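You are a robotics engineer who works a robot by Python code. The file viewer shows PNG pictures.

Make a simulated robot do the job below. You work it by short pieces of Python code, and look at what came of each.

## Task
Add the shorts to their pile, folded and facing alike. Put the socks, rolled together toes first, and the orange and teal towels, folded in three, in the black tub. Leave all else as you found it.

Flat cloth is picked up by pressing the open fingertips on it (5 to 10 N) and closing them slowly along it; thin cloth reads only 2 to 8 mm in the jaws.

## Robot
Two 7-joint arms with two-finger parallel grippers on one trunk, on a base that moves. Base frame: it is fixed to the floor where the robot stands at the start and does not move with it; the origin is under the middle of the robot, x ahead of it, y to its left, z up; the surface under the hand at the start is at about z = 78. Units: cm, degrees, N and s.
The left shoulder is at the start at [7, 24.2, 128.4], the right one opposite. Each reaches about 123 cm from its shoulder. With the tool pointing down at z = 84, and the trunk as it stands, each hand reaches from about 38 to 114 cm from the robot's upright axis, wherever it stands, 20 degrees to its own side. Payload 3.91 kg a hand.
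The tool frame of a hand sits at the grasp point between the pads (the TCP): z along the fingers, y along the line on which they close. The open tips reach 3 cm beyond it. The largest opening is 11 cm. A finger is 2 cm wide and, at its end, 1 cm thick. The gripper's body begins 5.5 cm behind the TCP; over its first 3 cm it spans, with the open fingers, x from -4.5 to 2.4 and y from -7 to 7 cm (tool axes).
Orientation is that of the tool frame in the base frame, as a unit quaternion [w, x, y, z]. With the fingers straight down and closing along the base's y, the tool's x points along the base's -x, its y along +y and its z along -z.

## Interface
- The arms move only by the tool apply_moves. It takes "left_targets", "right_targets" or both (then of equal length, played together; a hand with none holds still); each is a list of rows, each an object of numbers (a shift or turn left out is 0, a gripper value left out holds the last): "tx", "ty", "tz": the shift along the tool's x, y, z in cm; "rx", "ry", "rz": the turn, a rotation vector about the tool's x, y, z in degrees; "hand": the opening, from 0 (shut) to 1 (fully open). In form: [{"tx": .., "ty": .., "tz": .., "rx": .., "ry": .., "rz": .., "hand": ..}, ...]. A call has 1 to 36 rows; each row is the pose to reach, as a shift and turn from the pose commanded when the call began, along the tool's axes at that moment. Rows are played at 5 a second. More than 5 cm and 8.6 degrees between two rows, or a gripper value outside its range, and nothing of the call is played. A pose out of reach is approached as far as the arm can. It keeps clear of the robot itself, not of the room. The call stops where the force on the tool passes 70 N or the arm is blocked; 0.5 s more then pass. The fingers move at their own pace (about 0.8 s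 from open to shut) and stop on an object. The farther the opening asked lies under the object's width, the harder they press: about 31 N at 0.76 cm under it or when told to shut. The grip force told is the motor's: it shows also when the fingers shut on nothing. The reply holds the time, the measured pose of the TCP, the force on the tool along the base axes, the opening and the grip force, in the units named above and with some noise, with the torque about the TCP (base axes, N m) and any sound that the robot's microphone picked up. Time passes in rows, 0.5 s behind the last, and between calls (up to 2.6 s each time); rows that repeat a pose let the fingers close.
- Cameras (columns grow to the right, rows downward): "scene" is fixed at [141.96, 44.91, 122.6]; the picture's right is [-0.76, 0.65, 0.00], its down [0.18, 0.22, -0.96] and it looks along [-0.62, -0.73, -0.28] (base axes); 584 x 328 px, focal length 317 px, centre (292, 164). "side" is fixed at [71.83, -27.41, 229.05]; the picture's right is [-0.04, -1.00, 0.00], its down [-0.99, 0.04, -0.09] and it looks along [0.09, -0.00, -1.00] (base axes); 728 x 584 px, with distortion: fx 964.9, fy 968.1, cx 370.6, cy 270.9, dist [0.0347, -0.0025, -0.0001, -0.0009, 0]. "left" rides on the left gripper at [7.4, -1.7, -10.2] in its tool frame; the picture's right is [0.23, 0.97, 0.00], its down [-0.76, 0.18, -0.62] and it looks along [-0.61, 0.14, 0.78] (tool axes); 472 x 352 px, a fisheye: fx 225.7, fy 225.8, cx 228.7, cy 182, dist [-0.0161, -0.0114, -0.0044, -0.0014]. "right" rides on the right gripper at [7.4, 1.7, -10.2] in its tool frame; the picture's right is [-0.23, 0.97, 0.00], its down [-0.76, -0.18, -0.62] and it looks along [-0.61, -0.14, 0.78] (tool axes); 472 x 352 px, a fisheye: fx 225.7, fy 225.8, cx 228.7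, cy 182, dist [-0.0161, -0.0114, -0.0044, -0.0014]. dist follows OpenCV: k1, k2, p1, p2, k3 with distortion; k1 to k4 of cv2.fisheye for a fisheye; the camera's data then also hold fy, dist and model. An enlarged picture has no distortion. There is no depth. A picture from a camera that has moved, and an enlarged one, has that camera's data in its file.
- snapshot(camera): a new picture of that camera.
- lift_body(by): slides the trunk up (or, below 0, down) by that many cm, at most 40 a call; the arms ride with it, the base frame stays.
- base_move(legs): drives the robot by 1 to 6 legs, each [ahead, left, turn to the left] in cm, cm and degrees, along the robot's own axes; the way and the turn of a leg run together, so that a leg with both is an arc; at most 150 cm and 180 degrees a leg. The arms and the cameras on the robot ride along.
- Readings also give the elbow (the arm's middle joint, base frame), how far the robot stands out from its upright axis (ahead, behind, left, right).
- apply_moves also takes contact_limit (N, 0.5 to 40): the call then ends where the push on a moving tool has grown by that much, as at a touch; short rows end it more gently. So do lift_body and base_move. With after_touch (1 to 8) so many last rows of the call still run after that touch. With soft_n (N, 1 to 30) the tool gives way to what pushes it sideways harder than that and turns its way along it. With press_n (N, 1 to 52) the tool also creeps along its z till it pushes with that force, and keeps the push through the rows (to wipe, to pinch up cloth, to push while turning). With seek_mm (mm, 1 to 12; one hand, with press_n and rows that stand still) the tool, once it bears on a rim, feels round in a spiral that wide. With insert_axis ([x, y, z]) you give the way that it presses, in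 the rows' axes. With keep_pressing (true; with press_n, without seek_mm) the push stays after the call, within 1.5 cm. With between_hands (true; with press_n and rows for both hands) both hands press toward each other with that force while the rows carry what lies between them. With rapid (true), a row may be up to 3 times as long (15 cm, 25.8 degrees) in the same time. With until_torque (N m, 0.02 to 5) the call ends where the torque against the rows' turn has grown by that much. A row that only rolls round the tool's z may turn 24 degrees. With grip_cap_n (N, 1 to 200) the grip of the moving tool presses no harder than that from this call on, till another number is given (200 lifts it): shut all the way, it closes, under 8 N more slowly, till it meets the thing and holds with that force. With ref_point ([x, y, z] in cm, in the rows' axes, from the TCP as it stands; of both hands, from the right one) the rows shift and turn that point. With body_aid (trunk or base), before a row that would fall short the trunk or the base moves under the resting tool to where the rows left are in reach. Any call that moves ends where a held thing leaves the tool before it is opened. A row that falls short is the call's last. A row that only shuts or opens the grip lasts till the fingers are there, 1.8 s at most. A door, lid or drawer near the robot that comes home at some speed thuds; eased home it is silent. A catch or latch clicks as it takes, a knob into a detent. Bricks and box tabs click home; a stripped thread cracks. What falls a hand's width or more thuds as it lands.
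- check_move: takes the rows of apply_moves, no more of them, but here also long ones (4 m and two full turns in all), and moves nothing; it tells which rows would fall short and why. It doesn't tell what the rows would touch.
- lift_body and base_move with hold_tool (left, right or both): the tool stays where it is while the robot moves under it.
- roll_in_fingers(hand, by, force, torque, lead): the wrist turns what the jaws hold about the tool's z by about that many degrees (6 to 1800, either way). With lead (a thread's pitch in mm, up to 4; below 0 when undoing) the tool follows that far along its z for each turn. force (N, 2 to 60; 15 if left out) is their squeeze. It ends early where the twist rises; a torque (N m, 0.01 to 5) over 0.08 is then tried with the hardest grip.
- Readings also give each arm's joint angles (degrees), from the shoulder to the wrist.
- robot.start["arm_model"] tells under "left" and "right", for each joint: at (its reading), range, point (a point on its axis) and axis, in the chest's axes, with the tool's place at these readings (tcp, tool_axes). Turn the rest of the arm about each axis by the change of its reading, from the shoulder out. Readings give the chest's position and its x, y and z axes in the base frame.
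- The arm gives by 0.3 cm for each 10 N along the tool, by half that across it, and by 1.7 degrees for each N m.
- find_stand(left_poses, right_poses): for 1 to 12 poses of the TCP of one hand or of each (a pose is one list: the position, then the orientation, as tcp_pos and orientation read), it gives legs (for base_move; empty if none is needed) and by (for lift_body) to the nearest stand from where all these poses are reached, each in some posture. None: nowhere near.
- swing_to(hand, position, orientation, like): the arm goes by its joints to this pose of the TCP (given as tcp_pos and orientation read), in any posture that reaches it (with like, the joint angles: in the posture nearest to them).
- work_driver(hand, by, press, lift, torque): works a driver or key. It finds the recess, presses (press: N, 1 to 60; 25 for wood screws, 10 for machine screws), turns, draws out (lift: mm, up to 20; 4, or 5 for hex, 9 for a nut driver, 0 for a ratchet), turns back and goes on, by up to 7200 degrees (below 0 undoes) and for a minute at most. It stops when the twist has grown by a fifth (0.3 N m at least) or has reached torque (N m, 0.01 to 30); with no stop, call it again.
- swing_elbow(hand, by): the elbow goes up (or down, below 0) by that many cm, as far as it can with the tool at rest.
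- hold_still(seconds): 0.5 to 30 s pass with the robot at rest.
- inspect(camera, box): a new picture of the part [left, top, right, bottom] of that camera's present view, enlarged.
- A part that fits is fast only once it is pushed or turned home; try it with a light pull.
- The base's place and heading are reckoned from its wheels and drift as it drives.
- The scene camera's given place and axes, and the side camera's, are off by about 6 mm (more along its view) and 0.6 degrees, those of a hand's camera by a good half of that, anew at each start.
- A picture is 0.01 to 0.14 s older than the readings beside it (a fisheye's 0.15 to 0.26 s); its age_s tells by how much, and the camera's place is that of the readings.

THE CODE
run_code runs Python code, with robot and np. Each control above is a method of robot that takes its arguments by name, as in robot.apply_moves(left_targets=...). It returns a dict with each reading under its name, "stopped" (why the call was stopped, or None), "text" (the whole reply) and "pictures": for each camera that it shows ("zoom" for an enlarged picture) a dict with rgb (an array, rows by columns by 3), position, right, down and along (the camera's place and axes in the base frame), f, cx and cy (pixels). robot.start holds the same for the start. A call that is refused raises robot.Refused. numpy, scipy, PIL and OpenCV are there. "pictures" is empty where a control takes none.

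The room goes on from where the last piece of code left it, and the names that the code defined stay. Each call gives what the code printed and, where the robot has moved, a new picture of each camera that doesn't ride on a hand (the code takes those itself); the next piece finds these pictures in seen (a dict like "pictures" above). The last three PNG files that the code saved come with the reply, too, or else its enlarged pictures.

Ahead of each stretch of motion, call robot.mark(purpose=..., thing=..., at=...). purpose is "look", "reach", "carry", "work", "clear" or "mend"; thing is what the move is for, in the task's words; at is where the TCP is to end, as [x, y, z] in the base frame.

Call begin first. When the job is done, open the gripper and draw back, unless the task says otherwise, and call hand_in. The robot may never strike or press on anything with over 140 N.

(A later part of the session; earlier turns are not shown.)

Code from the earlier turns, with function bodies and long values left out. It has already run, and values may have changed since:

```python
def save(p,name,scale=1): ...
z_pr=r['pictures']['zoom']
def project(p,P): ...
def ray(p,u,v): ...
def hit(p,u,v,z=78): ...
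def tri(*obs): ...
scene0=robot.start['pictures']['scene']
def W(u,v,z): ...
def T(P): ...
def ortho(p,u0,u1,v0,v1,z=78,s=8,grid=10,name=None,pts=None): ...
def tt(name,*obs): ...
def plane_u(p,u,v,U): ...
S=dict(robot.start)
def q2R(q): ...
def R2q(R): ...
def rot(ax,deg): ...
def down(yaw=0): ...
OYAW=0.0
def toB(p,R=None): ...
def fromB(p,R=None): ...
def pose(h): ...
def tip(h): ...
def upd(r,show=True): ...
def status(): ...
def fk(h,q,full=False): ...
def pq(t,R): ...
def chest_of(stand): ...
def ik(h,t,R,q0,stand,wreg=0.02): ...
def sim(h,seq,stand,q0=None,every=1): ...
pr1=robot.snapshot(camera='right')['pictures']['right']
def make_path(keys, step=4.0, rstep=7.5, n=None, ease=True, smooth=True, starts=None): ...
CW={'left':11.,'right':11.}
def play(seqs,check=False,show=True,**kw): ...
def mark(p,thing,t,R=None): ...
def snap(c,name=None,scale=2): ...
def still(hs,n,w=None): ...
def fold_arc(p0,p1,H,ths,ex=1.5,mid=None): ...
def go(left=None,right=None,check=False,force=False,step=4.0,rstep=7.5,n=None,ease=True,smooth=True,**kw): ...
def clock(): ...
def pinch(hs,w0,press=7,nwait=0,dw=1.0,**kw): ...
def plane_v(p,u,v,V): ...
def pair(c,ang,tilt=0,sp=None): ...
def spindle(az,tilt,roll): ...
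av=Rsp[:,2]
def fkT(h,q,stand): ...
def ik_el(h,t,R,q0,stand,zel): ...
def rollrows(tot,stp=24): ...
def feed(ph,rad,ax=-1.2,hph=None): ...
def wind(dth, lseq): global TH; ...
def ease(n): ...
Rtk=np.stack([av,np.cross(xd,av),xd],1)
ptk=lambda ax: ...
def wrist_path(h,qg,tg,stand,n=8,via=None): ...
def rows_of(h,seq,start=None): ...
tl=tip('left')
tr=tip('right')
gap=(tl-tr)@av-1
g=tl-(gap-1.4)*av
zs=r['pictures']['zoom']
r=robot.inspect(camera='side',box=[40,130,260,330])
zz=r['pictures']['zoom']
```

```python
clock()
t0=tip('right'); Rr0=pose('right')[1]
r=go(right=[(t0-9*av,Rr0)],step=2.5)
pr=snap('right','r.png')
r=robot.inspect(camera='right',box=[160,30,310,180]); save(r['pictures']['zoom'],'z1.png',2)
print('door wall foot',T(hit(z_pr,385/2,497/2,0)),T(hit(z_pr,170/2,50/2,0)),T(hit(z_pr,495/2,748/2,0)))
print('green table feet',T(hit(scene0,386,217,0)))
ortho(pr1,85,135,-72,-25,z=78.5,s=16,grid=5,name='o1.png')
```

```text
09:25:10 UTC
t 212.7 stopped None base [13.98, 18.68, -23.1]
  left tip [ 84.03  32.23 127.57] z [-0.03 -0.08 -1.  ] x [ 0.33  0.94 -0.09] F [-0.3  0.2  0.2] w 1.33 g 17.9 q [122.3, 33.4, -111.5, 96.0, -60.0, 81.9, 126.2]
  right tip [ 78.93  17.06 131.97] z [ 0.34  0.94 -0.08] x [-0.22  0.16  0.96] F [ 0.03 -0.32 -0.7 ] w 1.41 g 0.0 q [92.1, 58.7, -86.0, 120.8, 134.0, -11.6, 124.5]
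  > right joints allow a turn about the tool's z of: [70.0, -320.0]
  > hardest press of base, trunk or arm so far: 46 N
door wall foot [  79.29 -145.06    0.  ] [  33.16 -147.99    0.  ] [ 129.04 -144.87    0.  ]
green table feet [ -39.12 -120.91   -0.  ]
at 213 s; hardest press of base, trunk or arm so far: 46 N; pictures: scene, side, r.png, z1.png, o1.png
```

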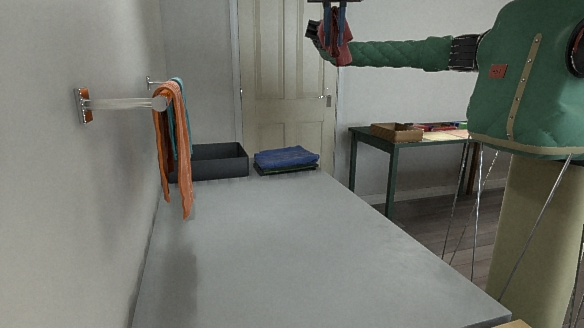

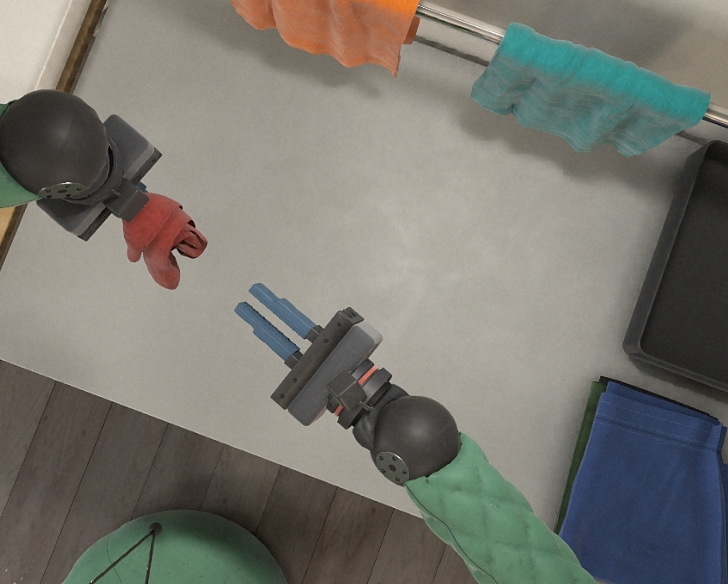

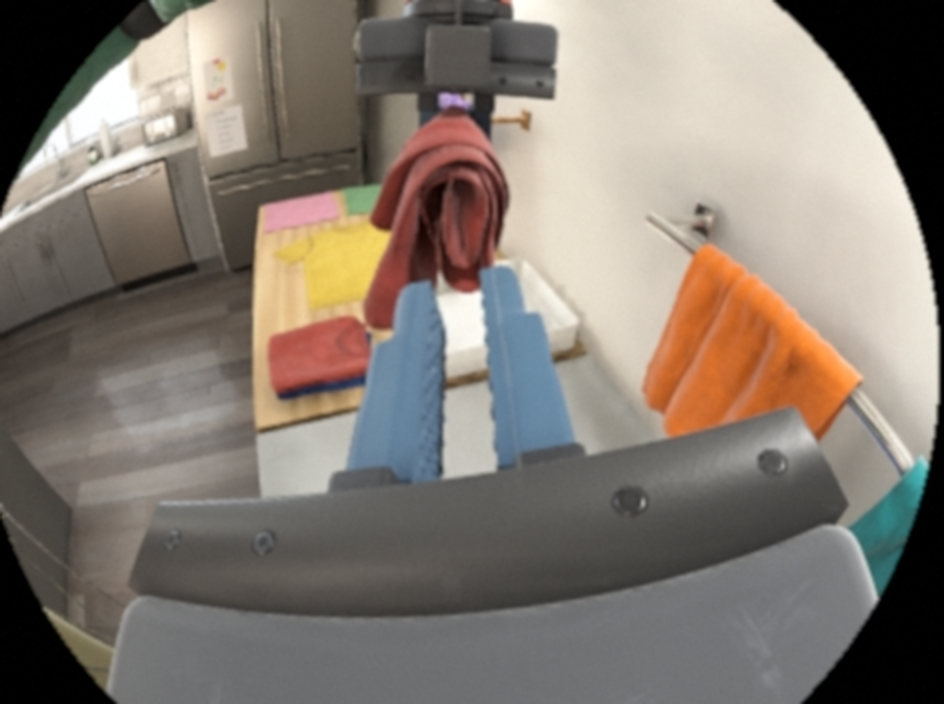

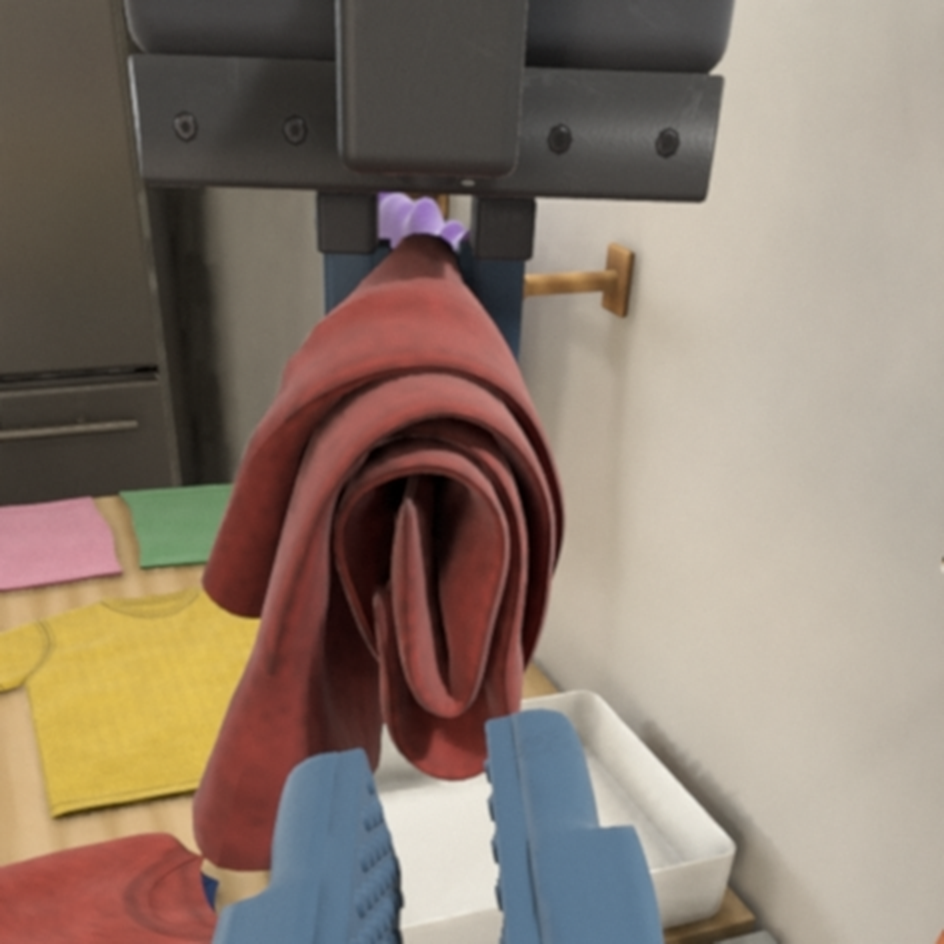

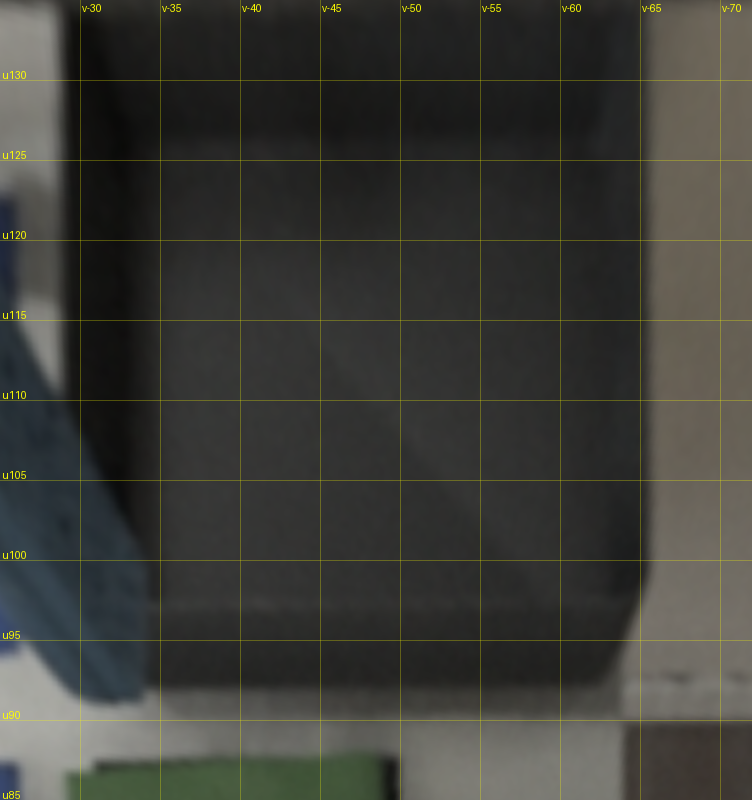

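```python
mark('clear','socks',tip('right'),pose('right')[1])
n=16; e=ease(n)
rr=[{'rz':float(-345*x),'hand':float((1.4+3.6*x)/11)} for x in e]
print(robot.check_move(right_targets=rr)['text'])
r=upd(robot.apply_moves(right_targets=rr,grip_cap_n=200)); CW['right']=5
mark('carry','socks',[113,-37,84])
r=upd(robot.base_move(legs=[[14,-54,0]]))
print(fromB(S['left_elbow']),fromB(S['right_elbow']))
pl=snap('left','l.png'); pr=snap('right','r.png')
```

```text
right hand would fall short: row 15, 16 (row 15: joint 7 at its end (1 is at the shoulder); short by 0.0 cm and 10.0 degrees; another posture of the arm reaches the last pose; with body_aid the robot looks for a place from which the rows are in reach)
t 217.6 stopped None base [13.98, 18.68, -23.1]
  left tip [ 84.06  32.29 127.58] z [-0.03 -0.08 -1.  ] x [ 0.33  0.94 -0.09] F [0.77 0.23 0.  ] w 1.33 g 17.1 q [122.3, 33.3, -111.5, 95.9, -59.9, 82.0, 126.2]
  right tip [ 78.84  17.11 131.98] z [ 0.34  0.94 -0.08] x [ 0.37 -0.05  0.93] F [ 0.43 -0.25 -0.4 ] w 4.98 g 0.1 q [47.9, 38.5, -27.7, 120.9, 89.4, -47.7, -171.2]
  > right hand out of reach, approached as far as the arm can: row 15 (row 15: joint 7 at its end (1 is at the shoulder); short by 0.0 cm and 10.0 degrees)
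  > right joints allow a turn about the tool's z of: [340.0, 0.0]
  > hardest press of base, trunk or arm so far: 46 N
t 221.3 stopped None base [6.06, -35.02, -23.2]
  left tip [ 98.1  -19.88 127.6 ] z [-0.03 -0.09 -1.  ] x [ 0.33  0.94 -0.09] F [0.24 0.21 0.  ] w 1.33 g 17.6 q [122.4, 33.4, -111.5, 96.0, -59.9, 82.0, 126.2]
  right tip [ 92.94 -35.11 131.97] z [ 0.34  0.94 -0.09] x [ 0.37 -0.05  0.93] F [ 0.18  0.08 -0.5 ] w 4.98 g 0.0 q [47.9, 38.5, -27.8, 120.9, 89.4, -47.7, -171.3]
  > hardest press of base, trunk or arm so far: 46 N
[ 66.81  21.61 152.8 ] [ 61.12 -86.11 102.1 ]
at 222 s; hardest press of base, trunk or arm so far: 46 N; pictures: scene, side, l.png, r.png
```

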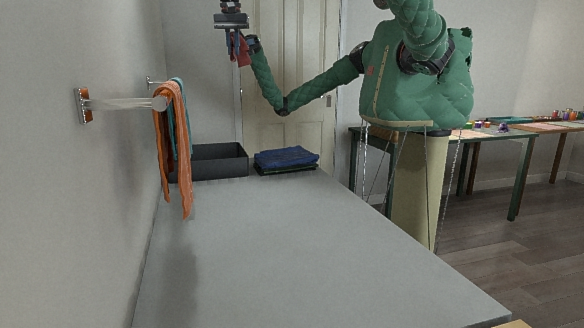

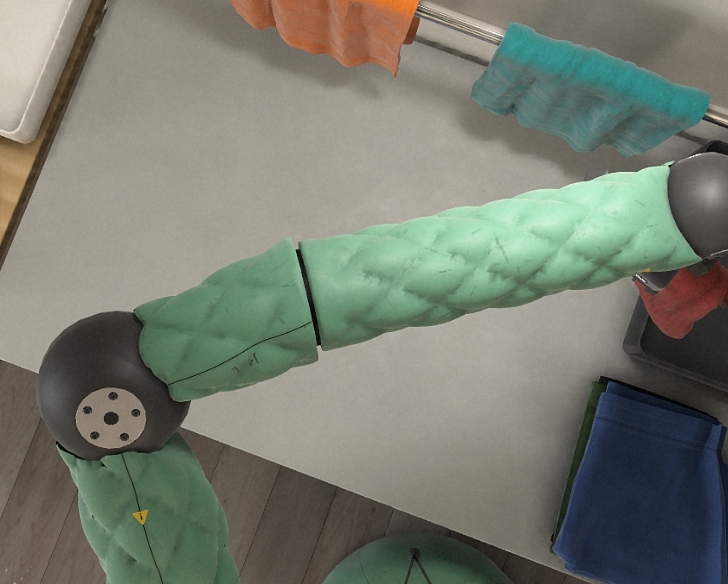

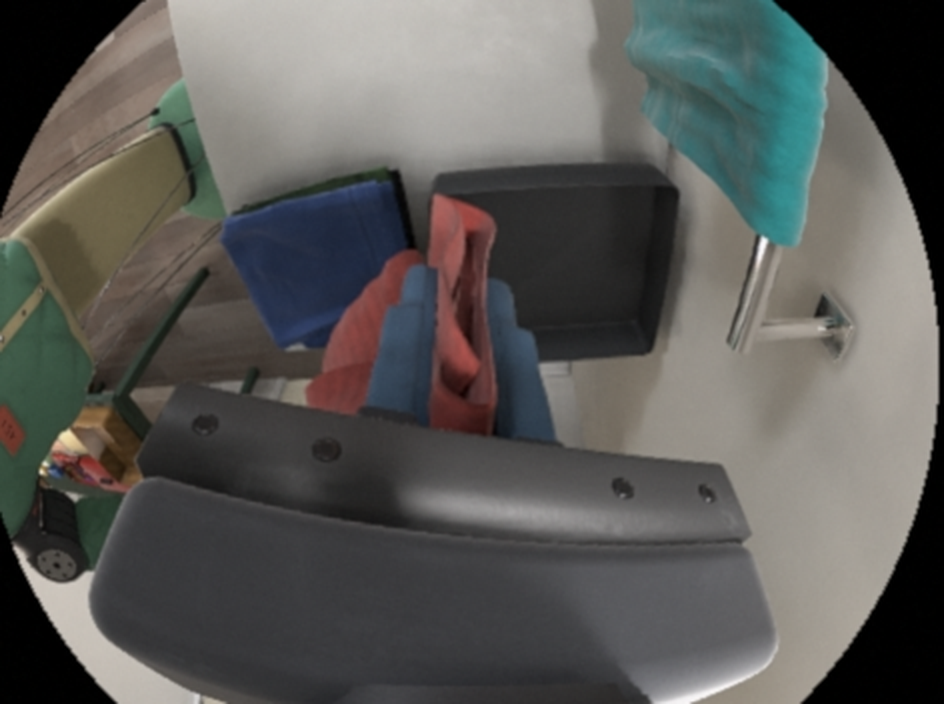

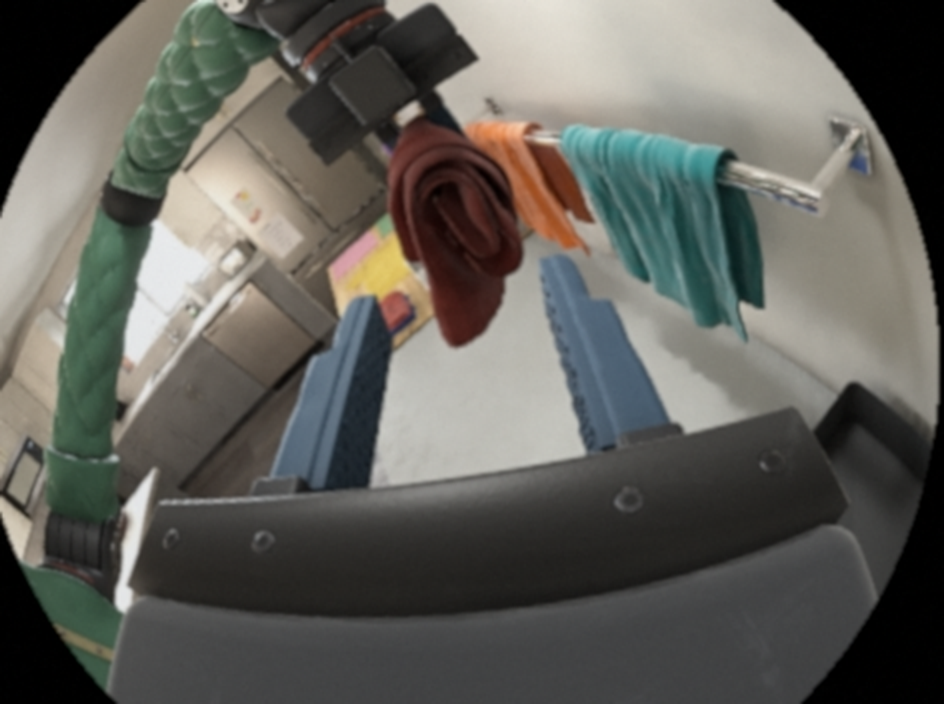

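```python
def stand():
    x,y,h=S['robot x, y, heading']; p=fromB([x,y,0]); return (p[0],p[1],h+23.4+OYAW,S['chest position'][2])
st=stand(); print(st)
ortho(pl,80,135,-72,-15,z=87.6,s=14,grid=5,name='o1.png')
print('rail end',T(hit(pl,738/2,347/2,117.7)))
Rpark=spindle(40,25,180); tpark=np.array([92,-72,108.])
q0=np.array(S['right_joint angles'])
qg,ep,er,el=ik('right',tpark,Rpark,[85,75,-95,120,-100,25,0],st); print(np.round(qg),ep,er,el)
for f in np.linspace(0,1,7):
    t,R=fkT('right',q0+(qg-q0)*f,st); print('   ',np.round(t),R[:,2])
```

```text
(np.float64(19.46971216167494), np.float64(-29.73305077420625), 0.1999999999999993, 128.71)
rail end [117.67 -32.61 117.7 ]
[ 81.  87. -94. 119. -72.  15. -27.] 0.0986198522718535 0.4521578901686265 [  33.48 -107.72  127.74]
    [ 92. -35. 132.] [ 0.34  0.94 -0.09]
    [ 99. -39. 131.] [ 0.64  0.77 -0.1 ]
    [102. -45. 130.] [0.77 0.63 0.01]
    [102. -50. 129.] [0.78 0.61 0.1 ]
    [100. -55. 125.] [0.74 0.67 0.05]
    [ 97. -62. 118.] [ 0.71  0.69 -0.14]
    [ 92. -72. 108.] [ 0.7   0.58 -0.43]
at 222 s; hardest press of base, trunk or arm so far: 46 N; pictures: o1.png
```

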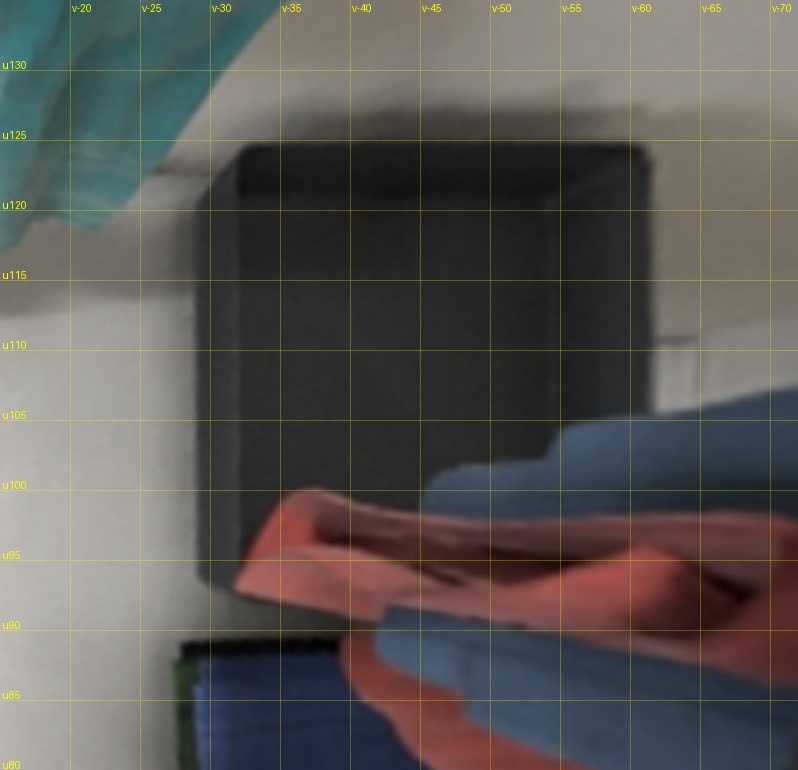

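```python
def swing(h,t,R,like):
    pb,Rb=toB(np.asarray(t,float)-3*R[:,2],R)
    r=upd(robot.swing_to(hand=h,position=[float(x) for x in pb],orientation=R2q(Rb),like=[float(x) for x in like])); print('elbow',fromB(S[h+'_elbow'])); return r
mark('clear','socks',tpark,Rpark)
tpark=np.array([92,-68,110.]); Rpark=spindle(45,30,180)
qg,ep,er,el=ik('right',tpark,Rpark,qg,st); print(np.round(qg))
r=swing('right',tpark,Rpark,qg)
Lt=down(180); lean=lambda a: rot('u',a)@Lt
print(lean(40)[:,2])
L1=[([100,-35,116],down(215)),([104,-41.5,96],Lt),([108,-41.5,86],Lt)]
L2=[([108,-38.5,82.8],Lt),([108,-36.3,81],Lt),([108,-37.3,80.6],lean(20)),([108,-38.5,80.6],lean(45))]
go(L1+L2,check=True)
mark('carry','socks',[108,-38,81])
r=go(L1,step=3.5)
print(fromB(S['left_elbow']))
pl=snap('left','l.png'); pr=snap('right','r.png')
```

```text
[ 84.  85. -93. 120. -75.  24. -23.]
t 226.6 stopped None base [6.06, -34.99, -23.2]
  left tip [ 98.08 -19.98 127.55] z [-0.03 -0.08 -1.  ] x [ 0.33  0.94 -0.09] F [0.12 0.49 0.1 ] w 1.33 g 17.5 q [122.2, 33.5, -111.6, 95.7, -59.9, 82.0, 125.8]
  right tip [ 91.96 -67.93 110.01] z [ 0.61  0.61 -0.5 ] x [0.36 0.35 0.87] F [ 0.18  0.08 -0.4 ] w 4.98 g 0.0 q [81.4, 84.8, -89.2, 120.5, -76.6, 24.9, -21.2]
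  > hardest press of base, trunk or arm so far: 46 N
elbow [  35.36 -107.39  127.5 ]
[ 0.    0.64 -0.77]
rows 23 every row is in reach
t 231.1 stopped None base [6.06, -34.99, -23.2]
  left tip [108.07 -41.57  86.03] z [-0.  0. -1.] x [ 1.  0. -0.] F [0.24 0.21 0.  ] w 1.25 g 17.8 q [90.4, 5.9, -114.9, 67.9, -80.0, 67.0, 60.0]
  right tip [ 92.   -67.96 109.98] z [ 0.61  0.61 -0.5 ] x [0.36 0.35 0.87] F [ 0.58 -0.08 -0.4 ] w 4.98 g 0.1 q [81.5, 84.8, -89.2, 120.8, -77.2, 25.0, -20.6]
  > left joints allow a turn about the tool's z of: [230.0, -110.0]
  > hardest press of base, trunk or arm so far: 46 N
[ 80.5   -2.97 127.6 ]
at 231 s; hardest press of base, trunk or arm so far: 46 N; pictures: scene, side, l.png, r.png
```

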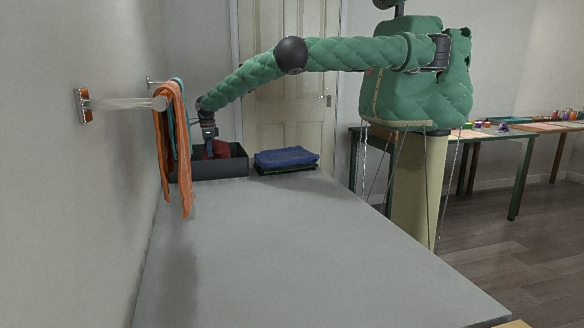

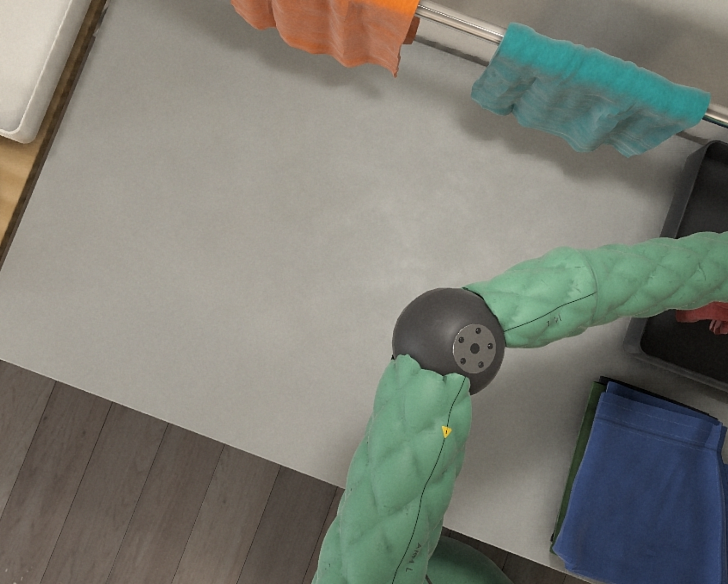

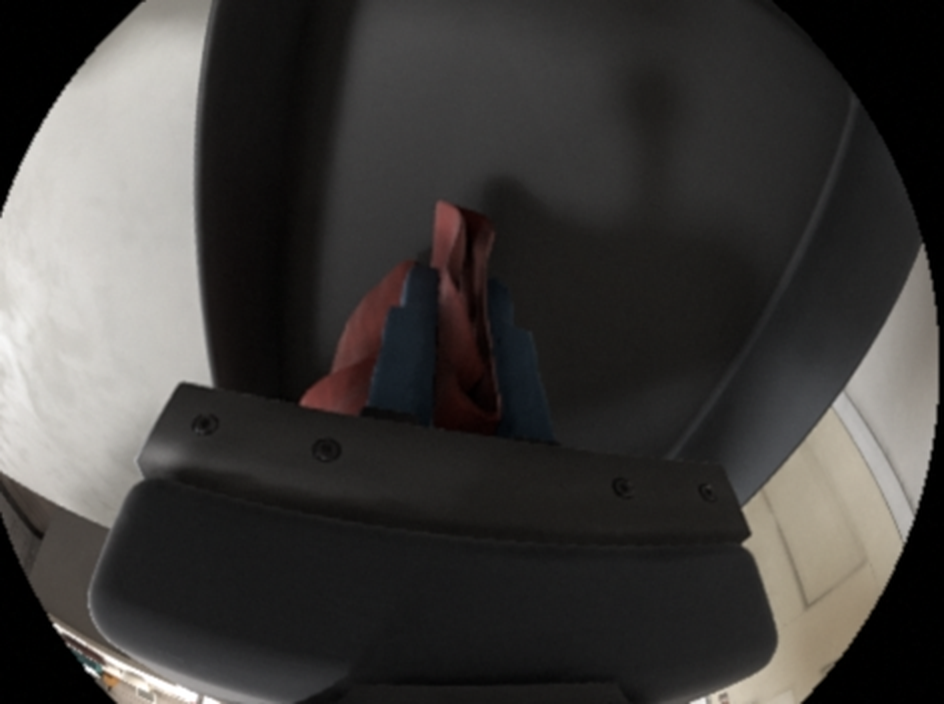

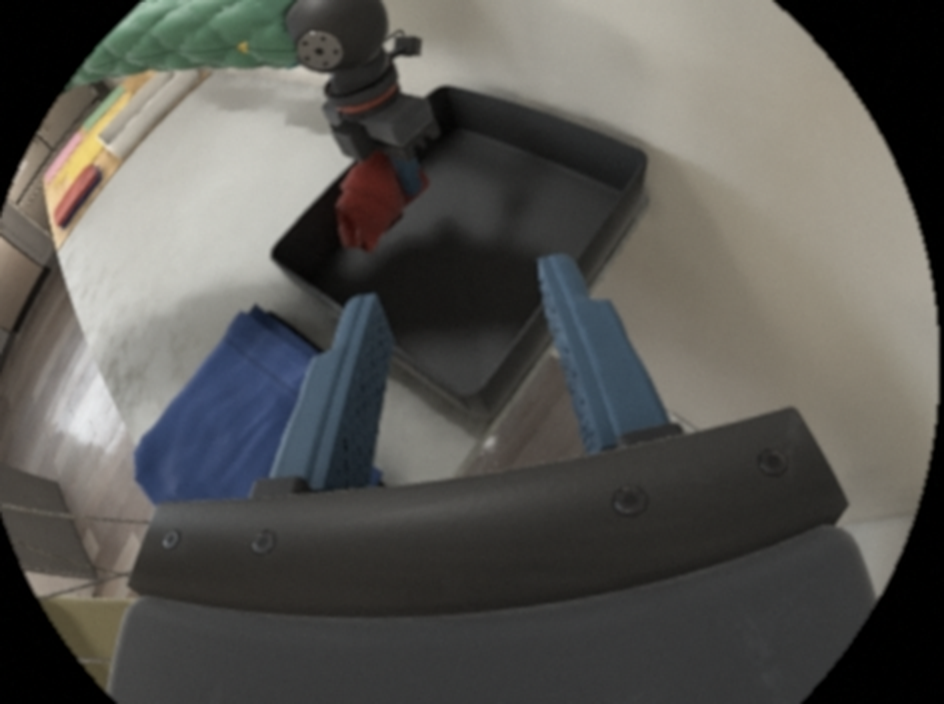

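```python
L2=[([108,-41.3,83.8],Lt),([108,-38,82.1],Lt),([108,-35.7,81],lean(5)),([108,-35.4,80.7],lean(25)),([108,-35.8,80.6],lean(47))]
r=go(L2,step=1.6,rstep=6,contact_limit=8)
pl=snap('left','l.png'); pr=snap('right','r.png')
r=robot.inspect(camera='right',box=[130,40,290,170]); save(r['pictures']['zoom'],'z1.png',2)
```

```text
t 237.0 stopped None base [6.06, -34.99, -23.2]
  left tip [108.04 -35.9   80.58] z [ 0.    0.73 -0.69] x [1. 0. 0.] F [-0.14 -0.17 -0.2 ] w 1.25 g 17.0 q [83.8, -10.6, -127.7, 47.4, -93.9, 98.5, 59.5]
  right tip [ 91.98 -68.01 109.96] z [ 0.61  0.61 -0.5 ] x [0.36 0.35 0.87] F [ 0.53 -0.21 -0.4 ] w 4.98 g 0.1 q [81.6, 84.7, -89.2, 120.9, -77.6, 25.1, -20.1]
  > left joints allow a turn about the tool's z of: [230.0, -110.0]
  > hardest press of base, trunk or arm so far: 46 N
at 237 s; hardest press of base, trunk or arm so far: 46 N; pictures: scene, side, l.png, r.png, z1.png
```

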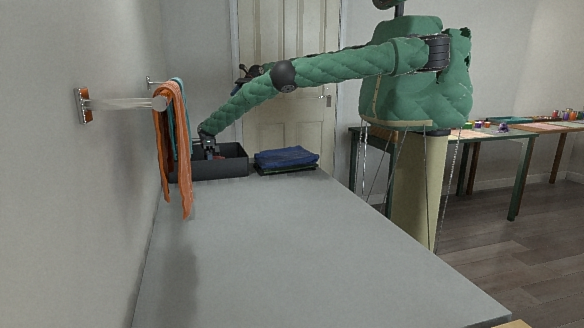

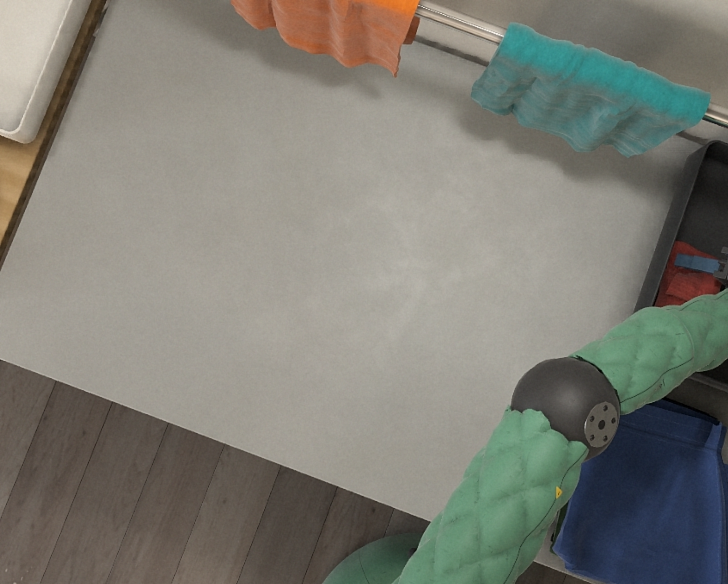

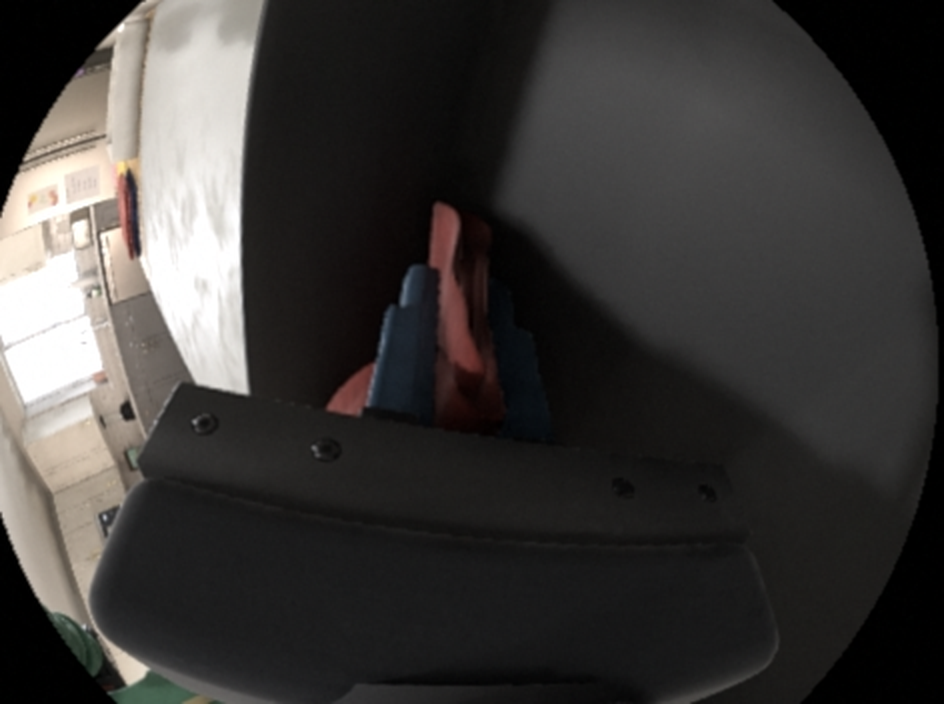

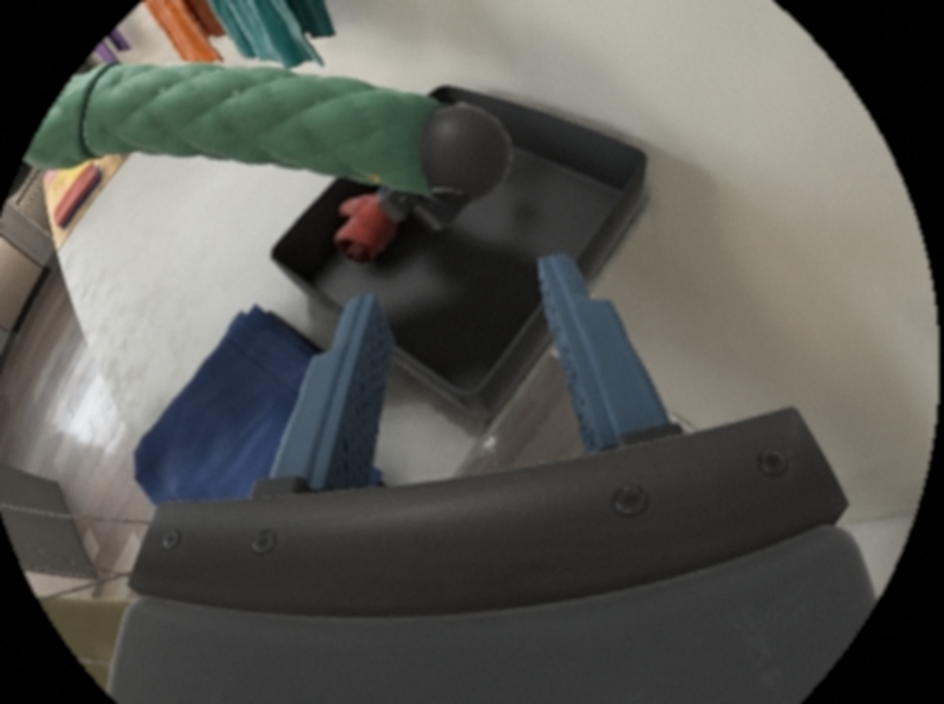

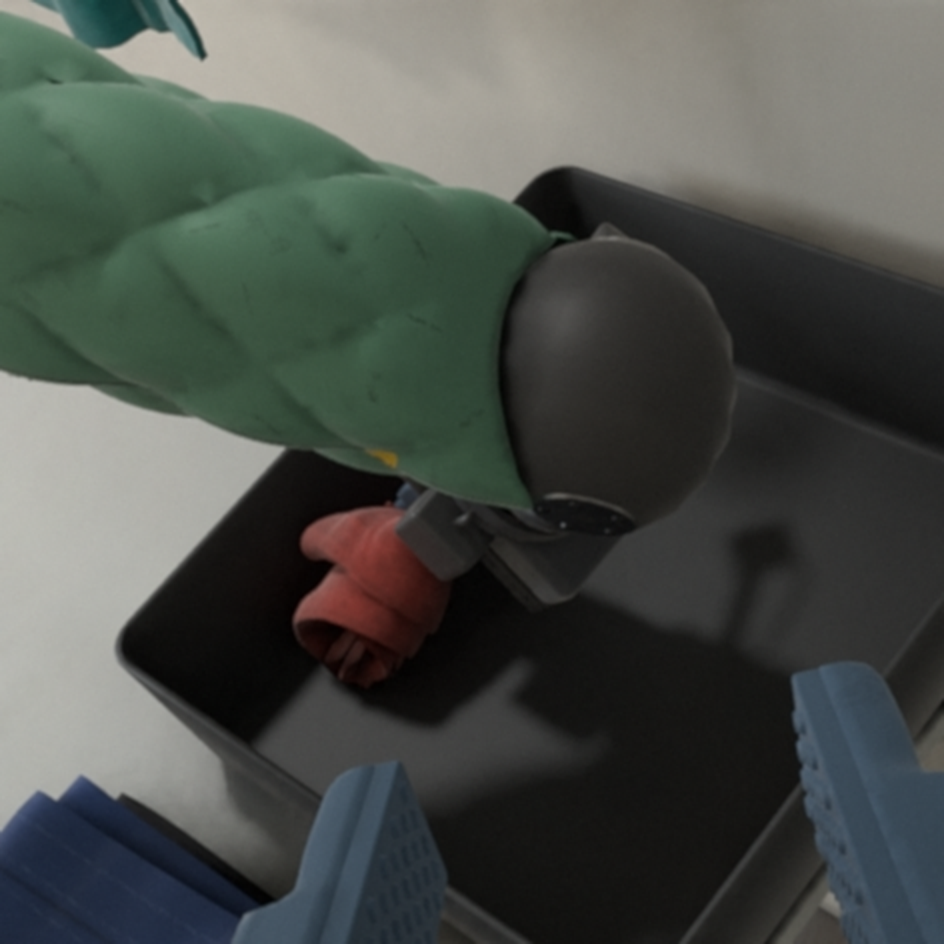

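```python
mark('clear','socks',[104,-42,100])
r=go([([108,-35.9,81.2],lean(47),3.6)],n=2)
r=go([([111,-36.2,81.3],lean(47)),([114,-36.8,81.6],lean(45)),([113,-40,88],lean(25),4.5),([103,-38,100],rot('v',-15)@Lt,5)],step=2.5)
pl=snap('left','l.png')
r=robot.inspect(camera='right',box=[130,60,260,170]); save(r['pictures']['zoom'],'z1.png',2)
```

```text
t 238.4 stopped None base [6.06, -34.99, -23.2]
  left tip [108.03 -35.8   81.19] z [ 0.01  0.73 -0.68] x [ 1.   -0.01  0.01] F [-0.12 -0.49 -0.3 ] w 3.65 g 0.1 q [84.4, -10.5, -128.0, 48.2, -94.1, 98.8, 59.6]
  right tip [ 91.99 -67.97 109.98] z [ 0.61  0.61 -0.5 ] x [0.36 0.35 0.87] F [ 0.43 -0.25 -0.2 ] w 4.98 g 0.1 q [81.6, 84.7, -89.2, 120.8, -77.6, 25.1, -20.2]
  > left joints allow a turn about the tool's z of: [220.0, -110.0]
  > hardest press of base, trunk or arm so far: 46 N
t 241.9 stopped None base [6.06, -34.99, -23.2]
  left tip [103.08 -38.09 100.05] z [ 0.25  0.   -0.97] x [0.97 0.   0.25] F [0.76 0.76 0.5 ] w 4.83 g 0.0 q [96.2, 17.7, -105.3, 92.4, -99.7, 72.4, 77.4]
  right tip [ 92.   -68.01 109.95] z [ 0.61  0.61 -0.5 ] x [0.36 0.35 0.87] F [ 0.35 -0.06 -0.4 ] w 4.98 g 0.0 q [81.4, 84.7, -89.2, 120.6, -76.9, 25.0, -20.9]
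  > left joints allow a turn about the tool's z of: [240.0, -100.0]
  > hardest press of base, trunk or arm so far: 46 N
at 242 s; hardest press of base, trunk or arm so far: 46 N; pictures: scene, side, l.png, z1.png
```

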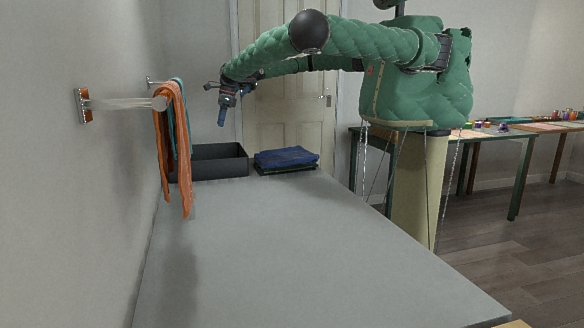

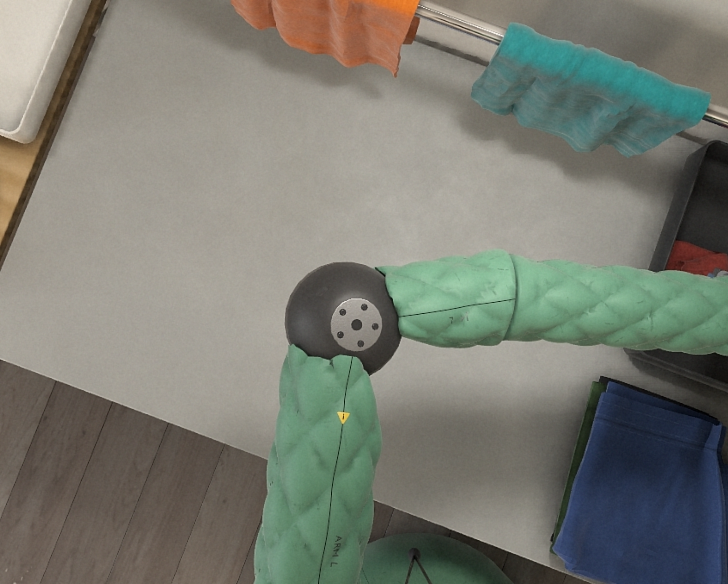

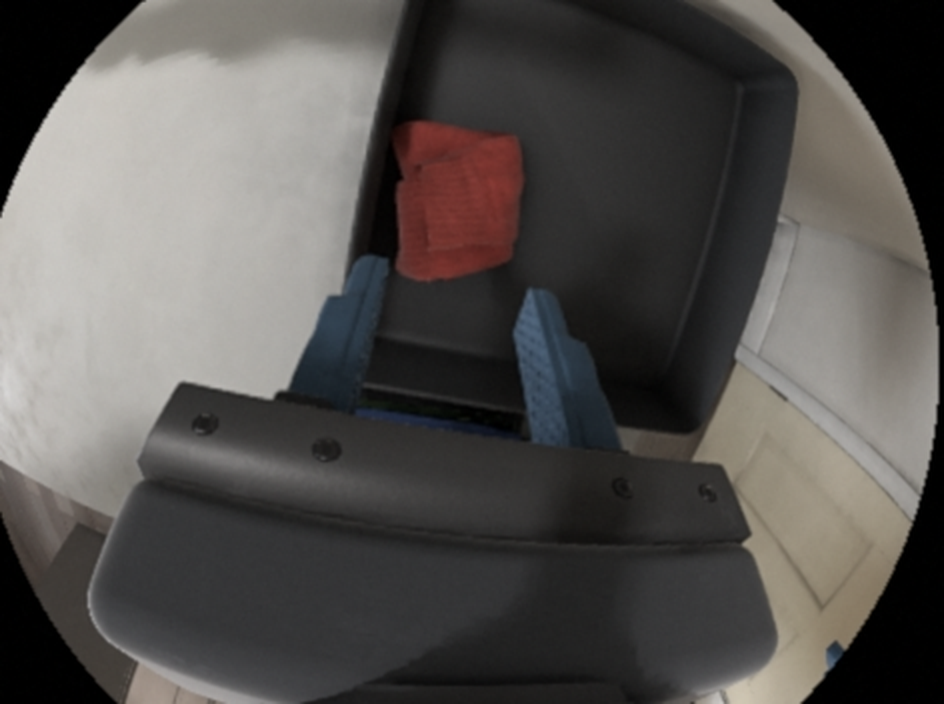

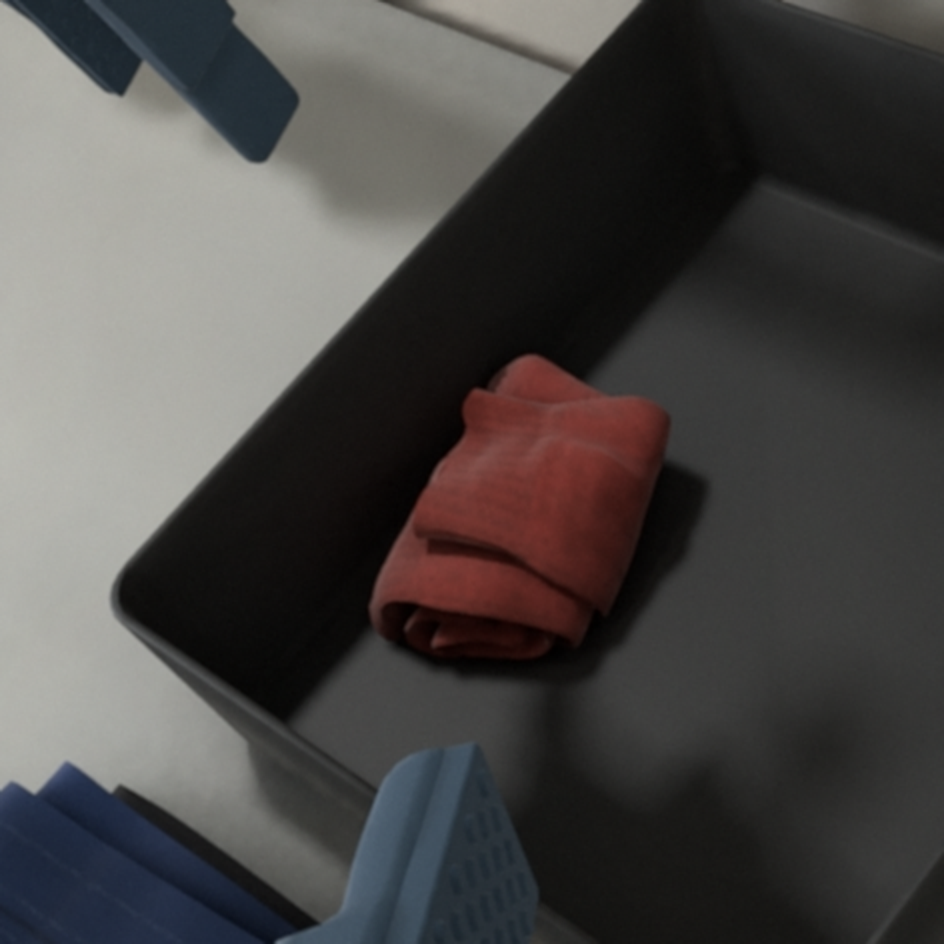

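```python
mark('reach','orange towel',[118,17,95])
r=upd(robot.base_move(legs=[[-10,57,0]]))
st=stand(); print(st)
RgL=spindle(-52,30,180); RgR=spindle(52,30,180)
cL=np.array([116.4,39.8,95.5]); cR=np.array([116.2,14.7,95.5])
preL=cL-7*RgL[:,2]; preR=cR-7*RgR[:,2]
print(preL,preR)
L=[([100,38,101],spindle(-25,55,180),5),(preL,RgL,5)]; Rr=[([98,-2,104],spindle(48,32,180),5),(preR,RgR,5)]
sim('left',L+[(cL+3*RgL[:,2],RgL)],st); sim('right',Rr+[(cR+3*RgR[:,2],RgR)],st)
go(L,Rr,check=True)
```

```text
t 245.6 stopped None base [18.91, 20.51, -23.1]
  left tip [ 92.88  18.12 100.13] z [ 0.25  0.   -0.97] x [0.97 0.   0.25] F [0.97 0.53 0.5 ] w 4.83 g 0.1 q [96.2, 17.7, -105.3, 92.4, -99.6, 72.5, 77.3]
  right tip [ 81.78 -11.76 110.04] z [ 0.61  0.61 -0.5 ] x [0.35 0.36 0.86] F [ 0.55  0.24 -0.2 ] w 4.98 g 0.0 q [81.5, 84.7, -89.2, 120.7, -77.1, 25.0, -20.7]
  > hardest press of base, trunk or arm so far: 46 N
(np.float64(9.209236734764733), np.float64(26.333213984682153), 0.29999999999999716, 128.71)
[112.67  44.58  99.  ] [112.47   9.92  99.  ]
left 0 [100  38 101] [  96.   40. -108.  100. -114.   48.   46.] err 0.0 0.0 elbow [ 60.  83. 131.]
left 1 [113.  45.  99.] [ 67.  41. -72.  76. -76.  34. -37.] err 0.0 0.0 elbow [ 57.  83. 113.]
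left 2 [118.  38.  94.] [ 66.  30. -71.  63. -75.  33. -43.] err 0.0 0.0 elbow [ 62.  75. 110.]
right 0 [ 98  -2 104] [ 80.  63. -90. 101. -78.  25. -22.] err 0.0 0.0 elbow [ 45. -44. 124.]
right 1 [112.  10.  99.] [ 73.  42. -83.  77. -69.  28. -37.] err 0.0 0.0 elbow [ 58. -31. 117.]
right 2 [118.  17.  94.] [ 71.  31. -81.  64. -68.  28. -43.] err 0.0 0.0 elbow [ 63. -22. 113.]
rows 13 every row is in reach
at 246 s; hardest press of base, trunk or arm so far: 46 N; pictures: scene, side
```

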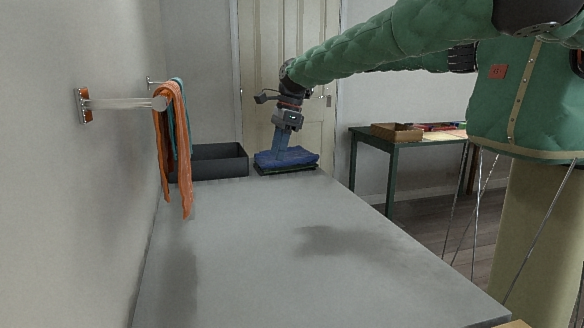

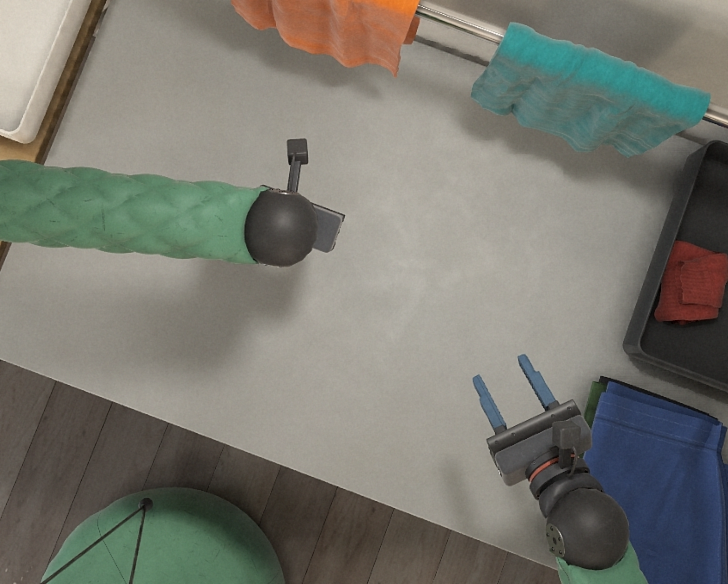

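```python
r=go(L,Rr)
print(fromB(S['left_elbow']),fromB(S['right_elbow']))
pl=snap('left','l.png'); pr=snap('right','r.png')
r=robot.inspect(camera='scene',box=[130,130,270,240]); zs=r['pictures']['zoom']; save(zs,'z2.png',2)
sd=snap('side')
```

```text
t 249.4 stopped None base [18.91, 20.5, -23.1]
  left tip [112.7   44.59  98.9 ] z [ 0.53 -0.68 -0.5 ] x [ 0.31 -0.39  0.86] F [0.62 0.59 1.4 ] w 4.83 g 0.0 q [75.5, 42.6, -85.8, 77.2, -64.8, 27.3, -40.4]
  right tip [112.53   9.7   98.88] z [ 0.53  0.68 -0.5 ] x [0.31 0.39 0.86] F [ 0.05  0.13 -0.4 ] w 4.98 g 0.1 q [74.9, 42.6, -85.0, 78.4, -69.0, 26.7, -36.3]
  > left joints allow a turn about the tool's z of: [130.0, -290.0]
  > right joints allow a turn about the tool's z of: [290.0, -130.0]
  > hardest press of base, trunk or arm so far: 46 N
[ 57.08  84.63 118.4 ] [ 57.56 -31.53 118.  ]
at 249 s; hardest press of base, trunk or arm so far: 46 N; pictures: scene, side, l.png, r.png, z2.png
```

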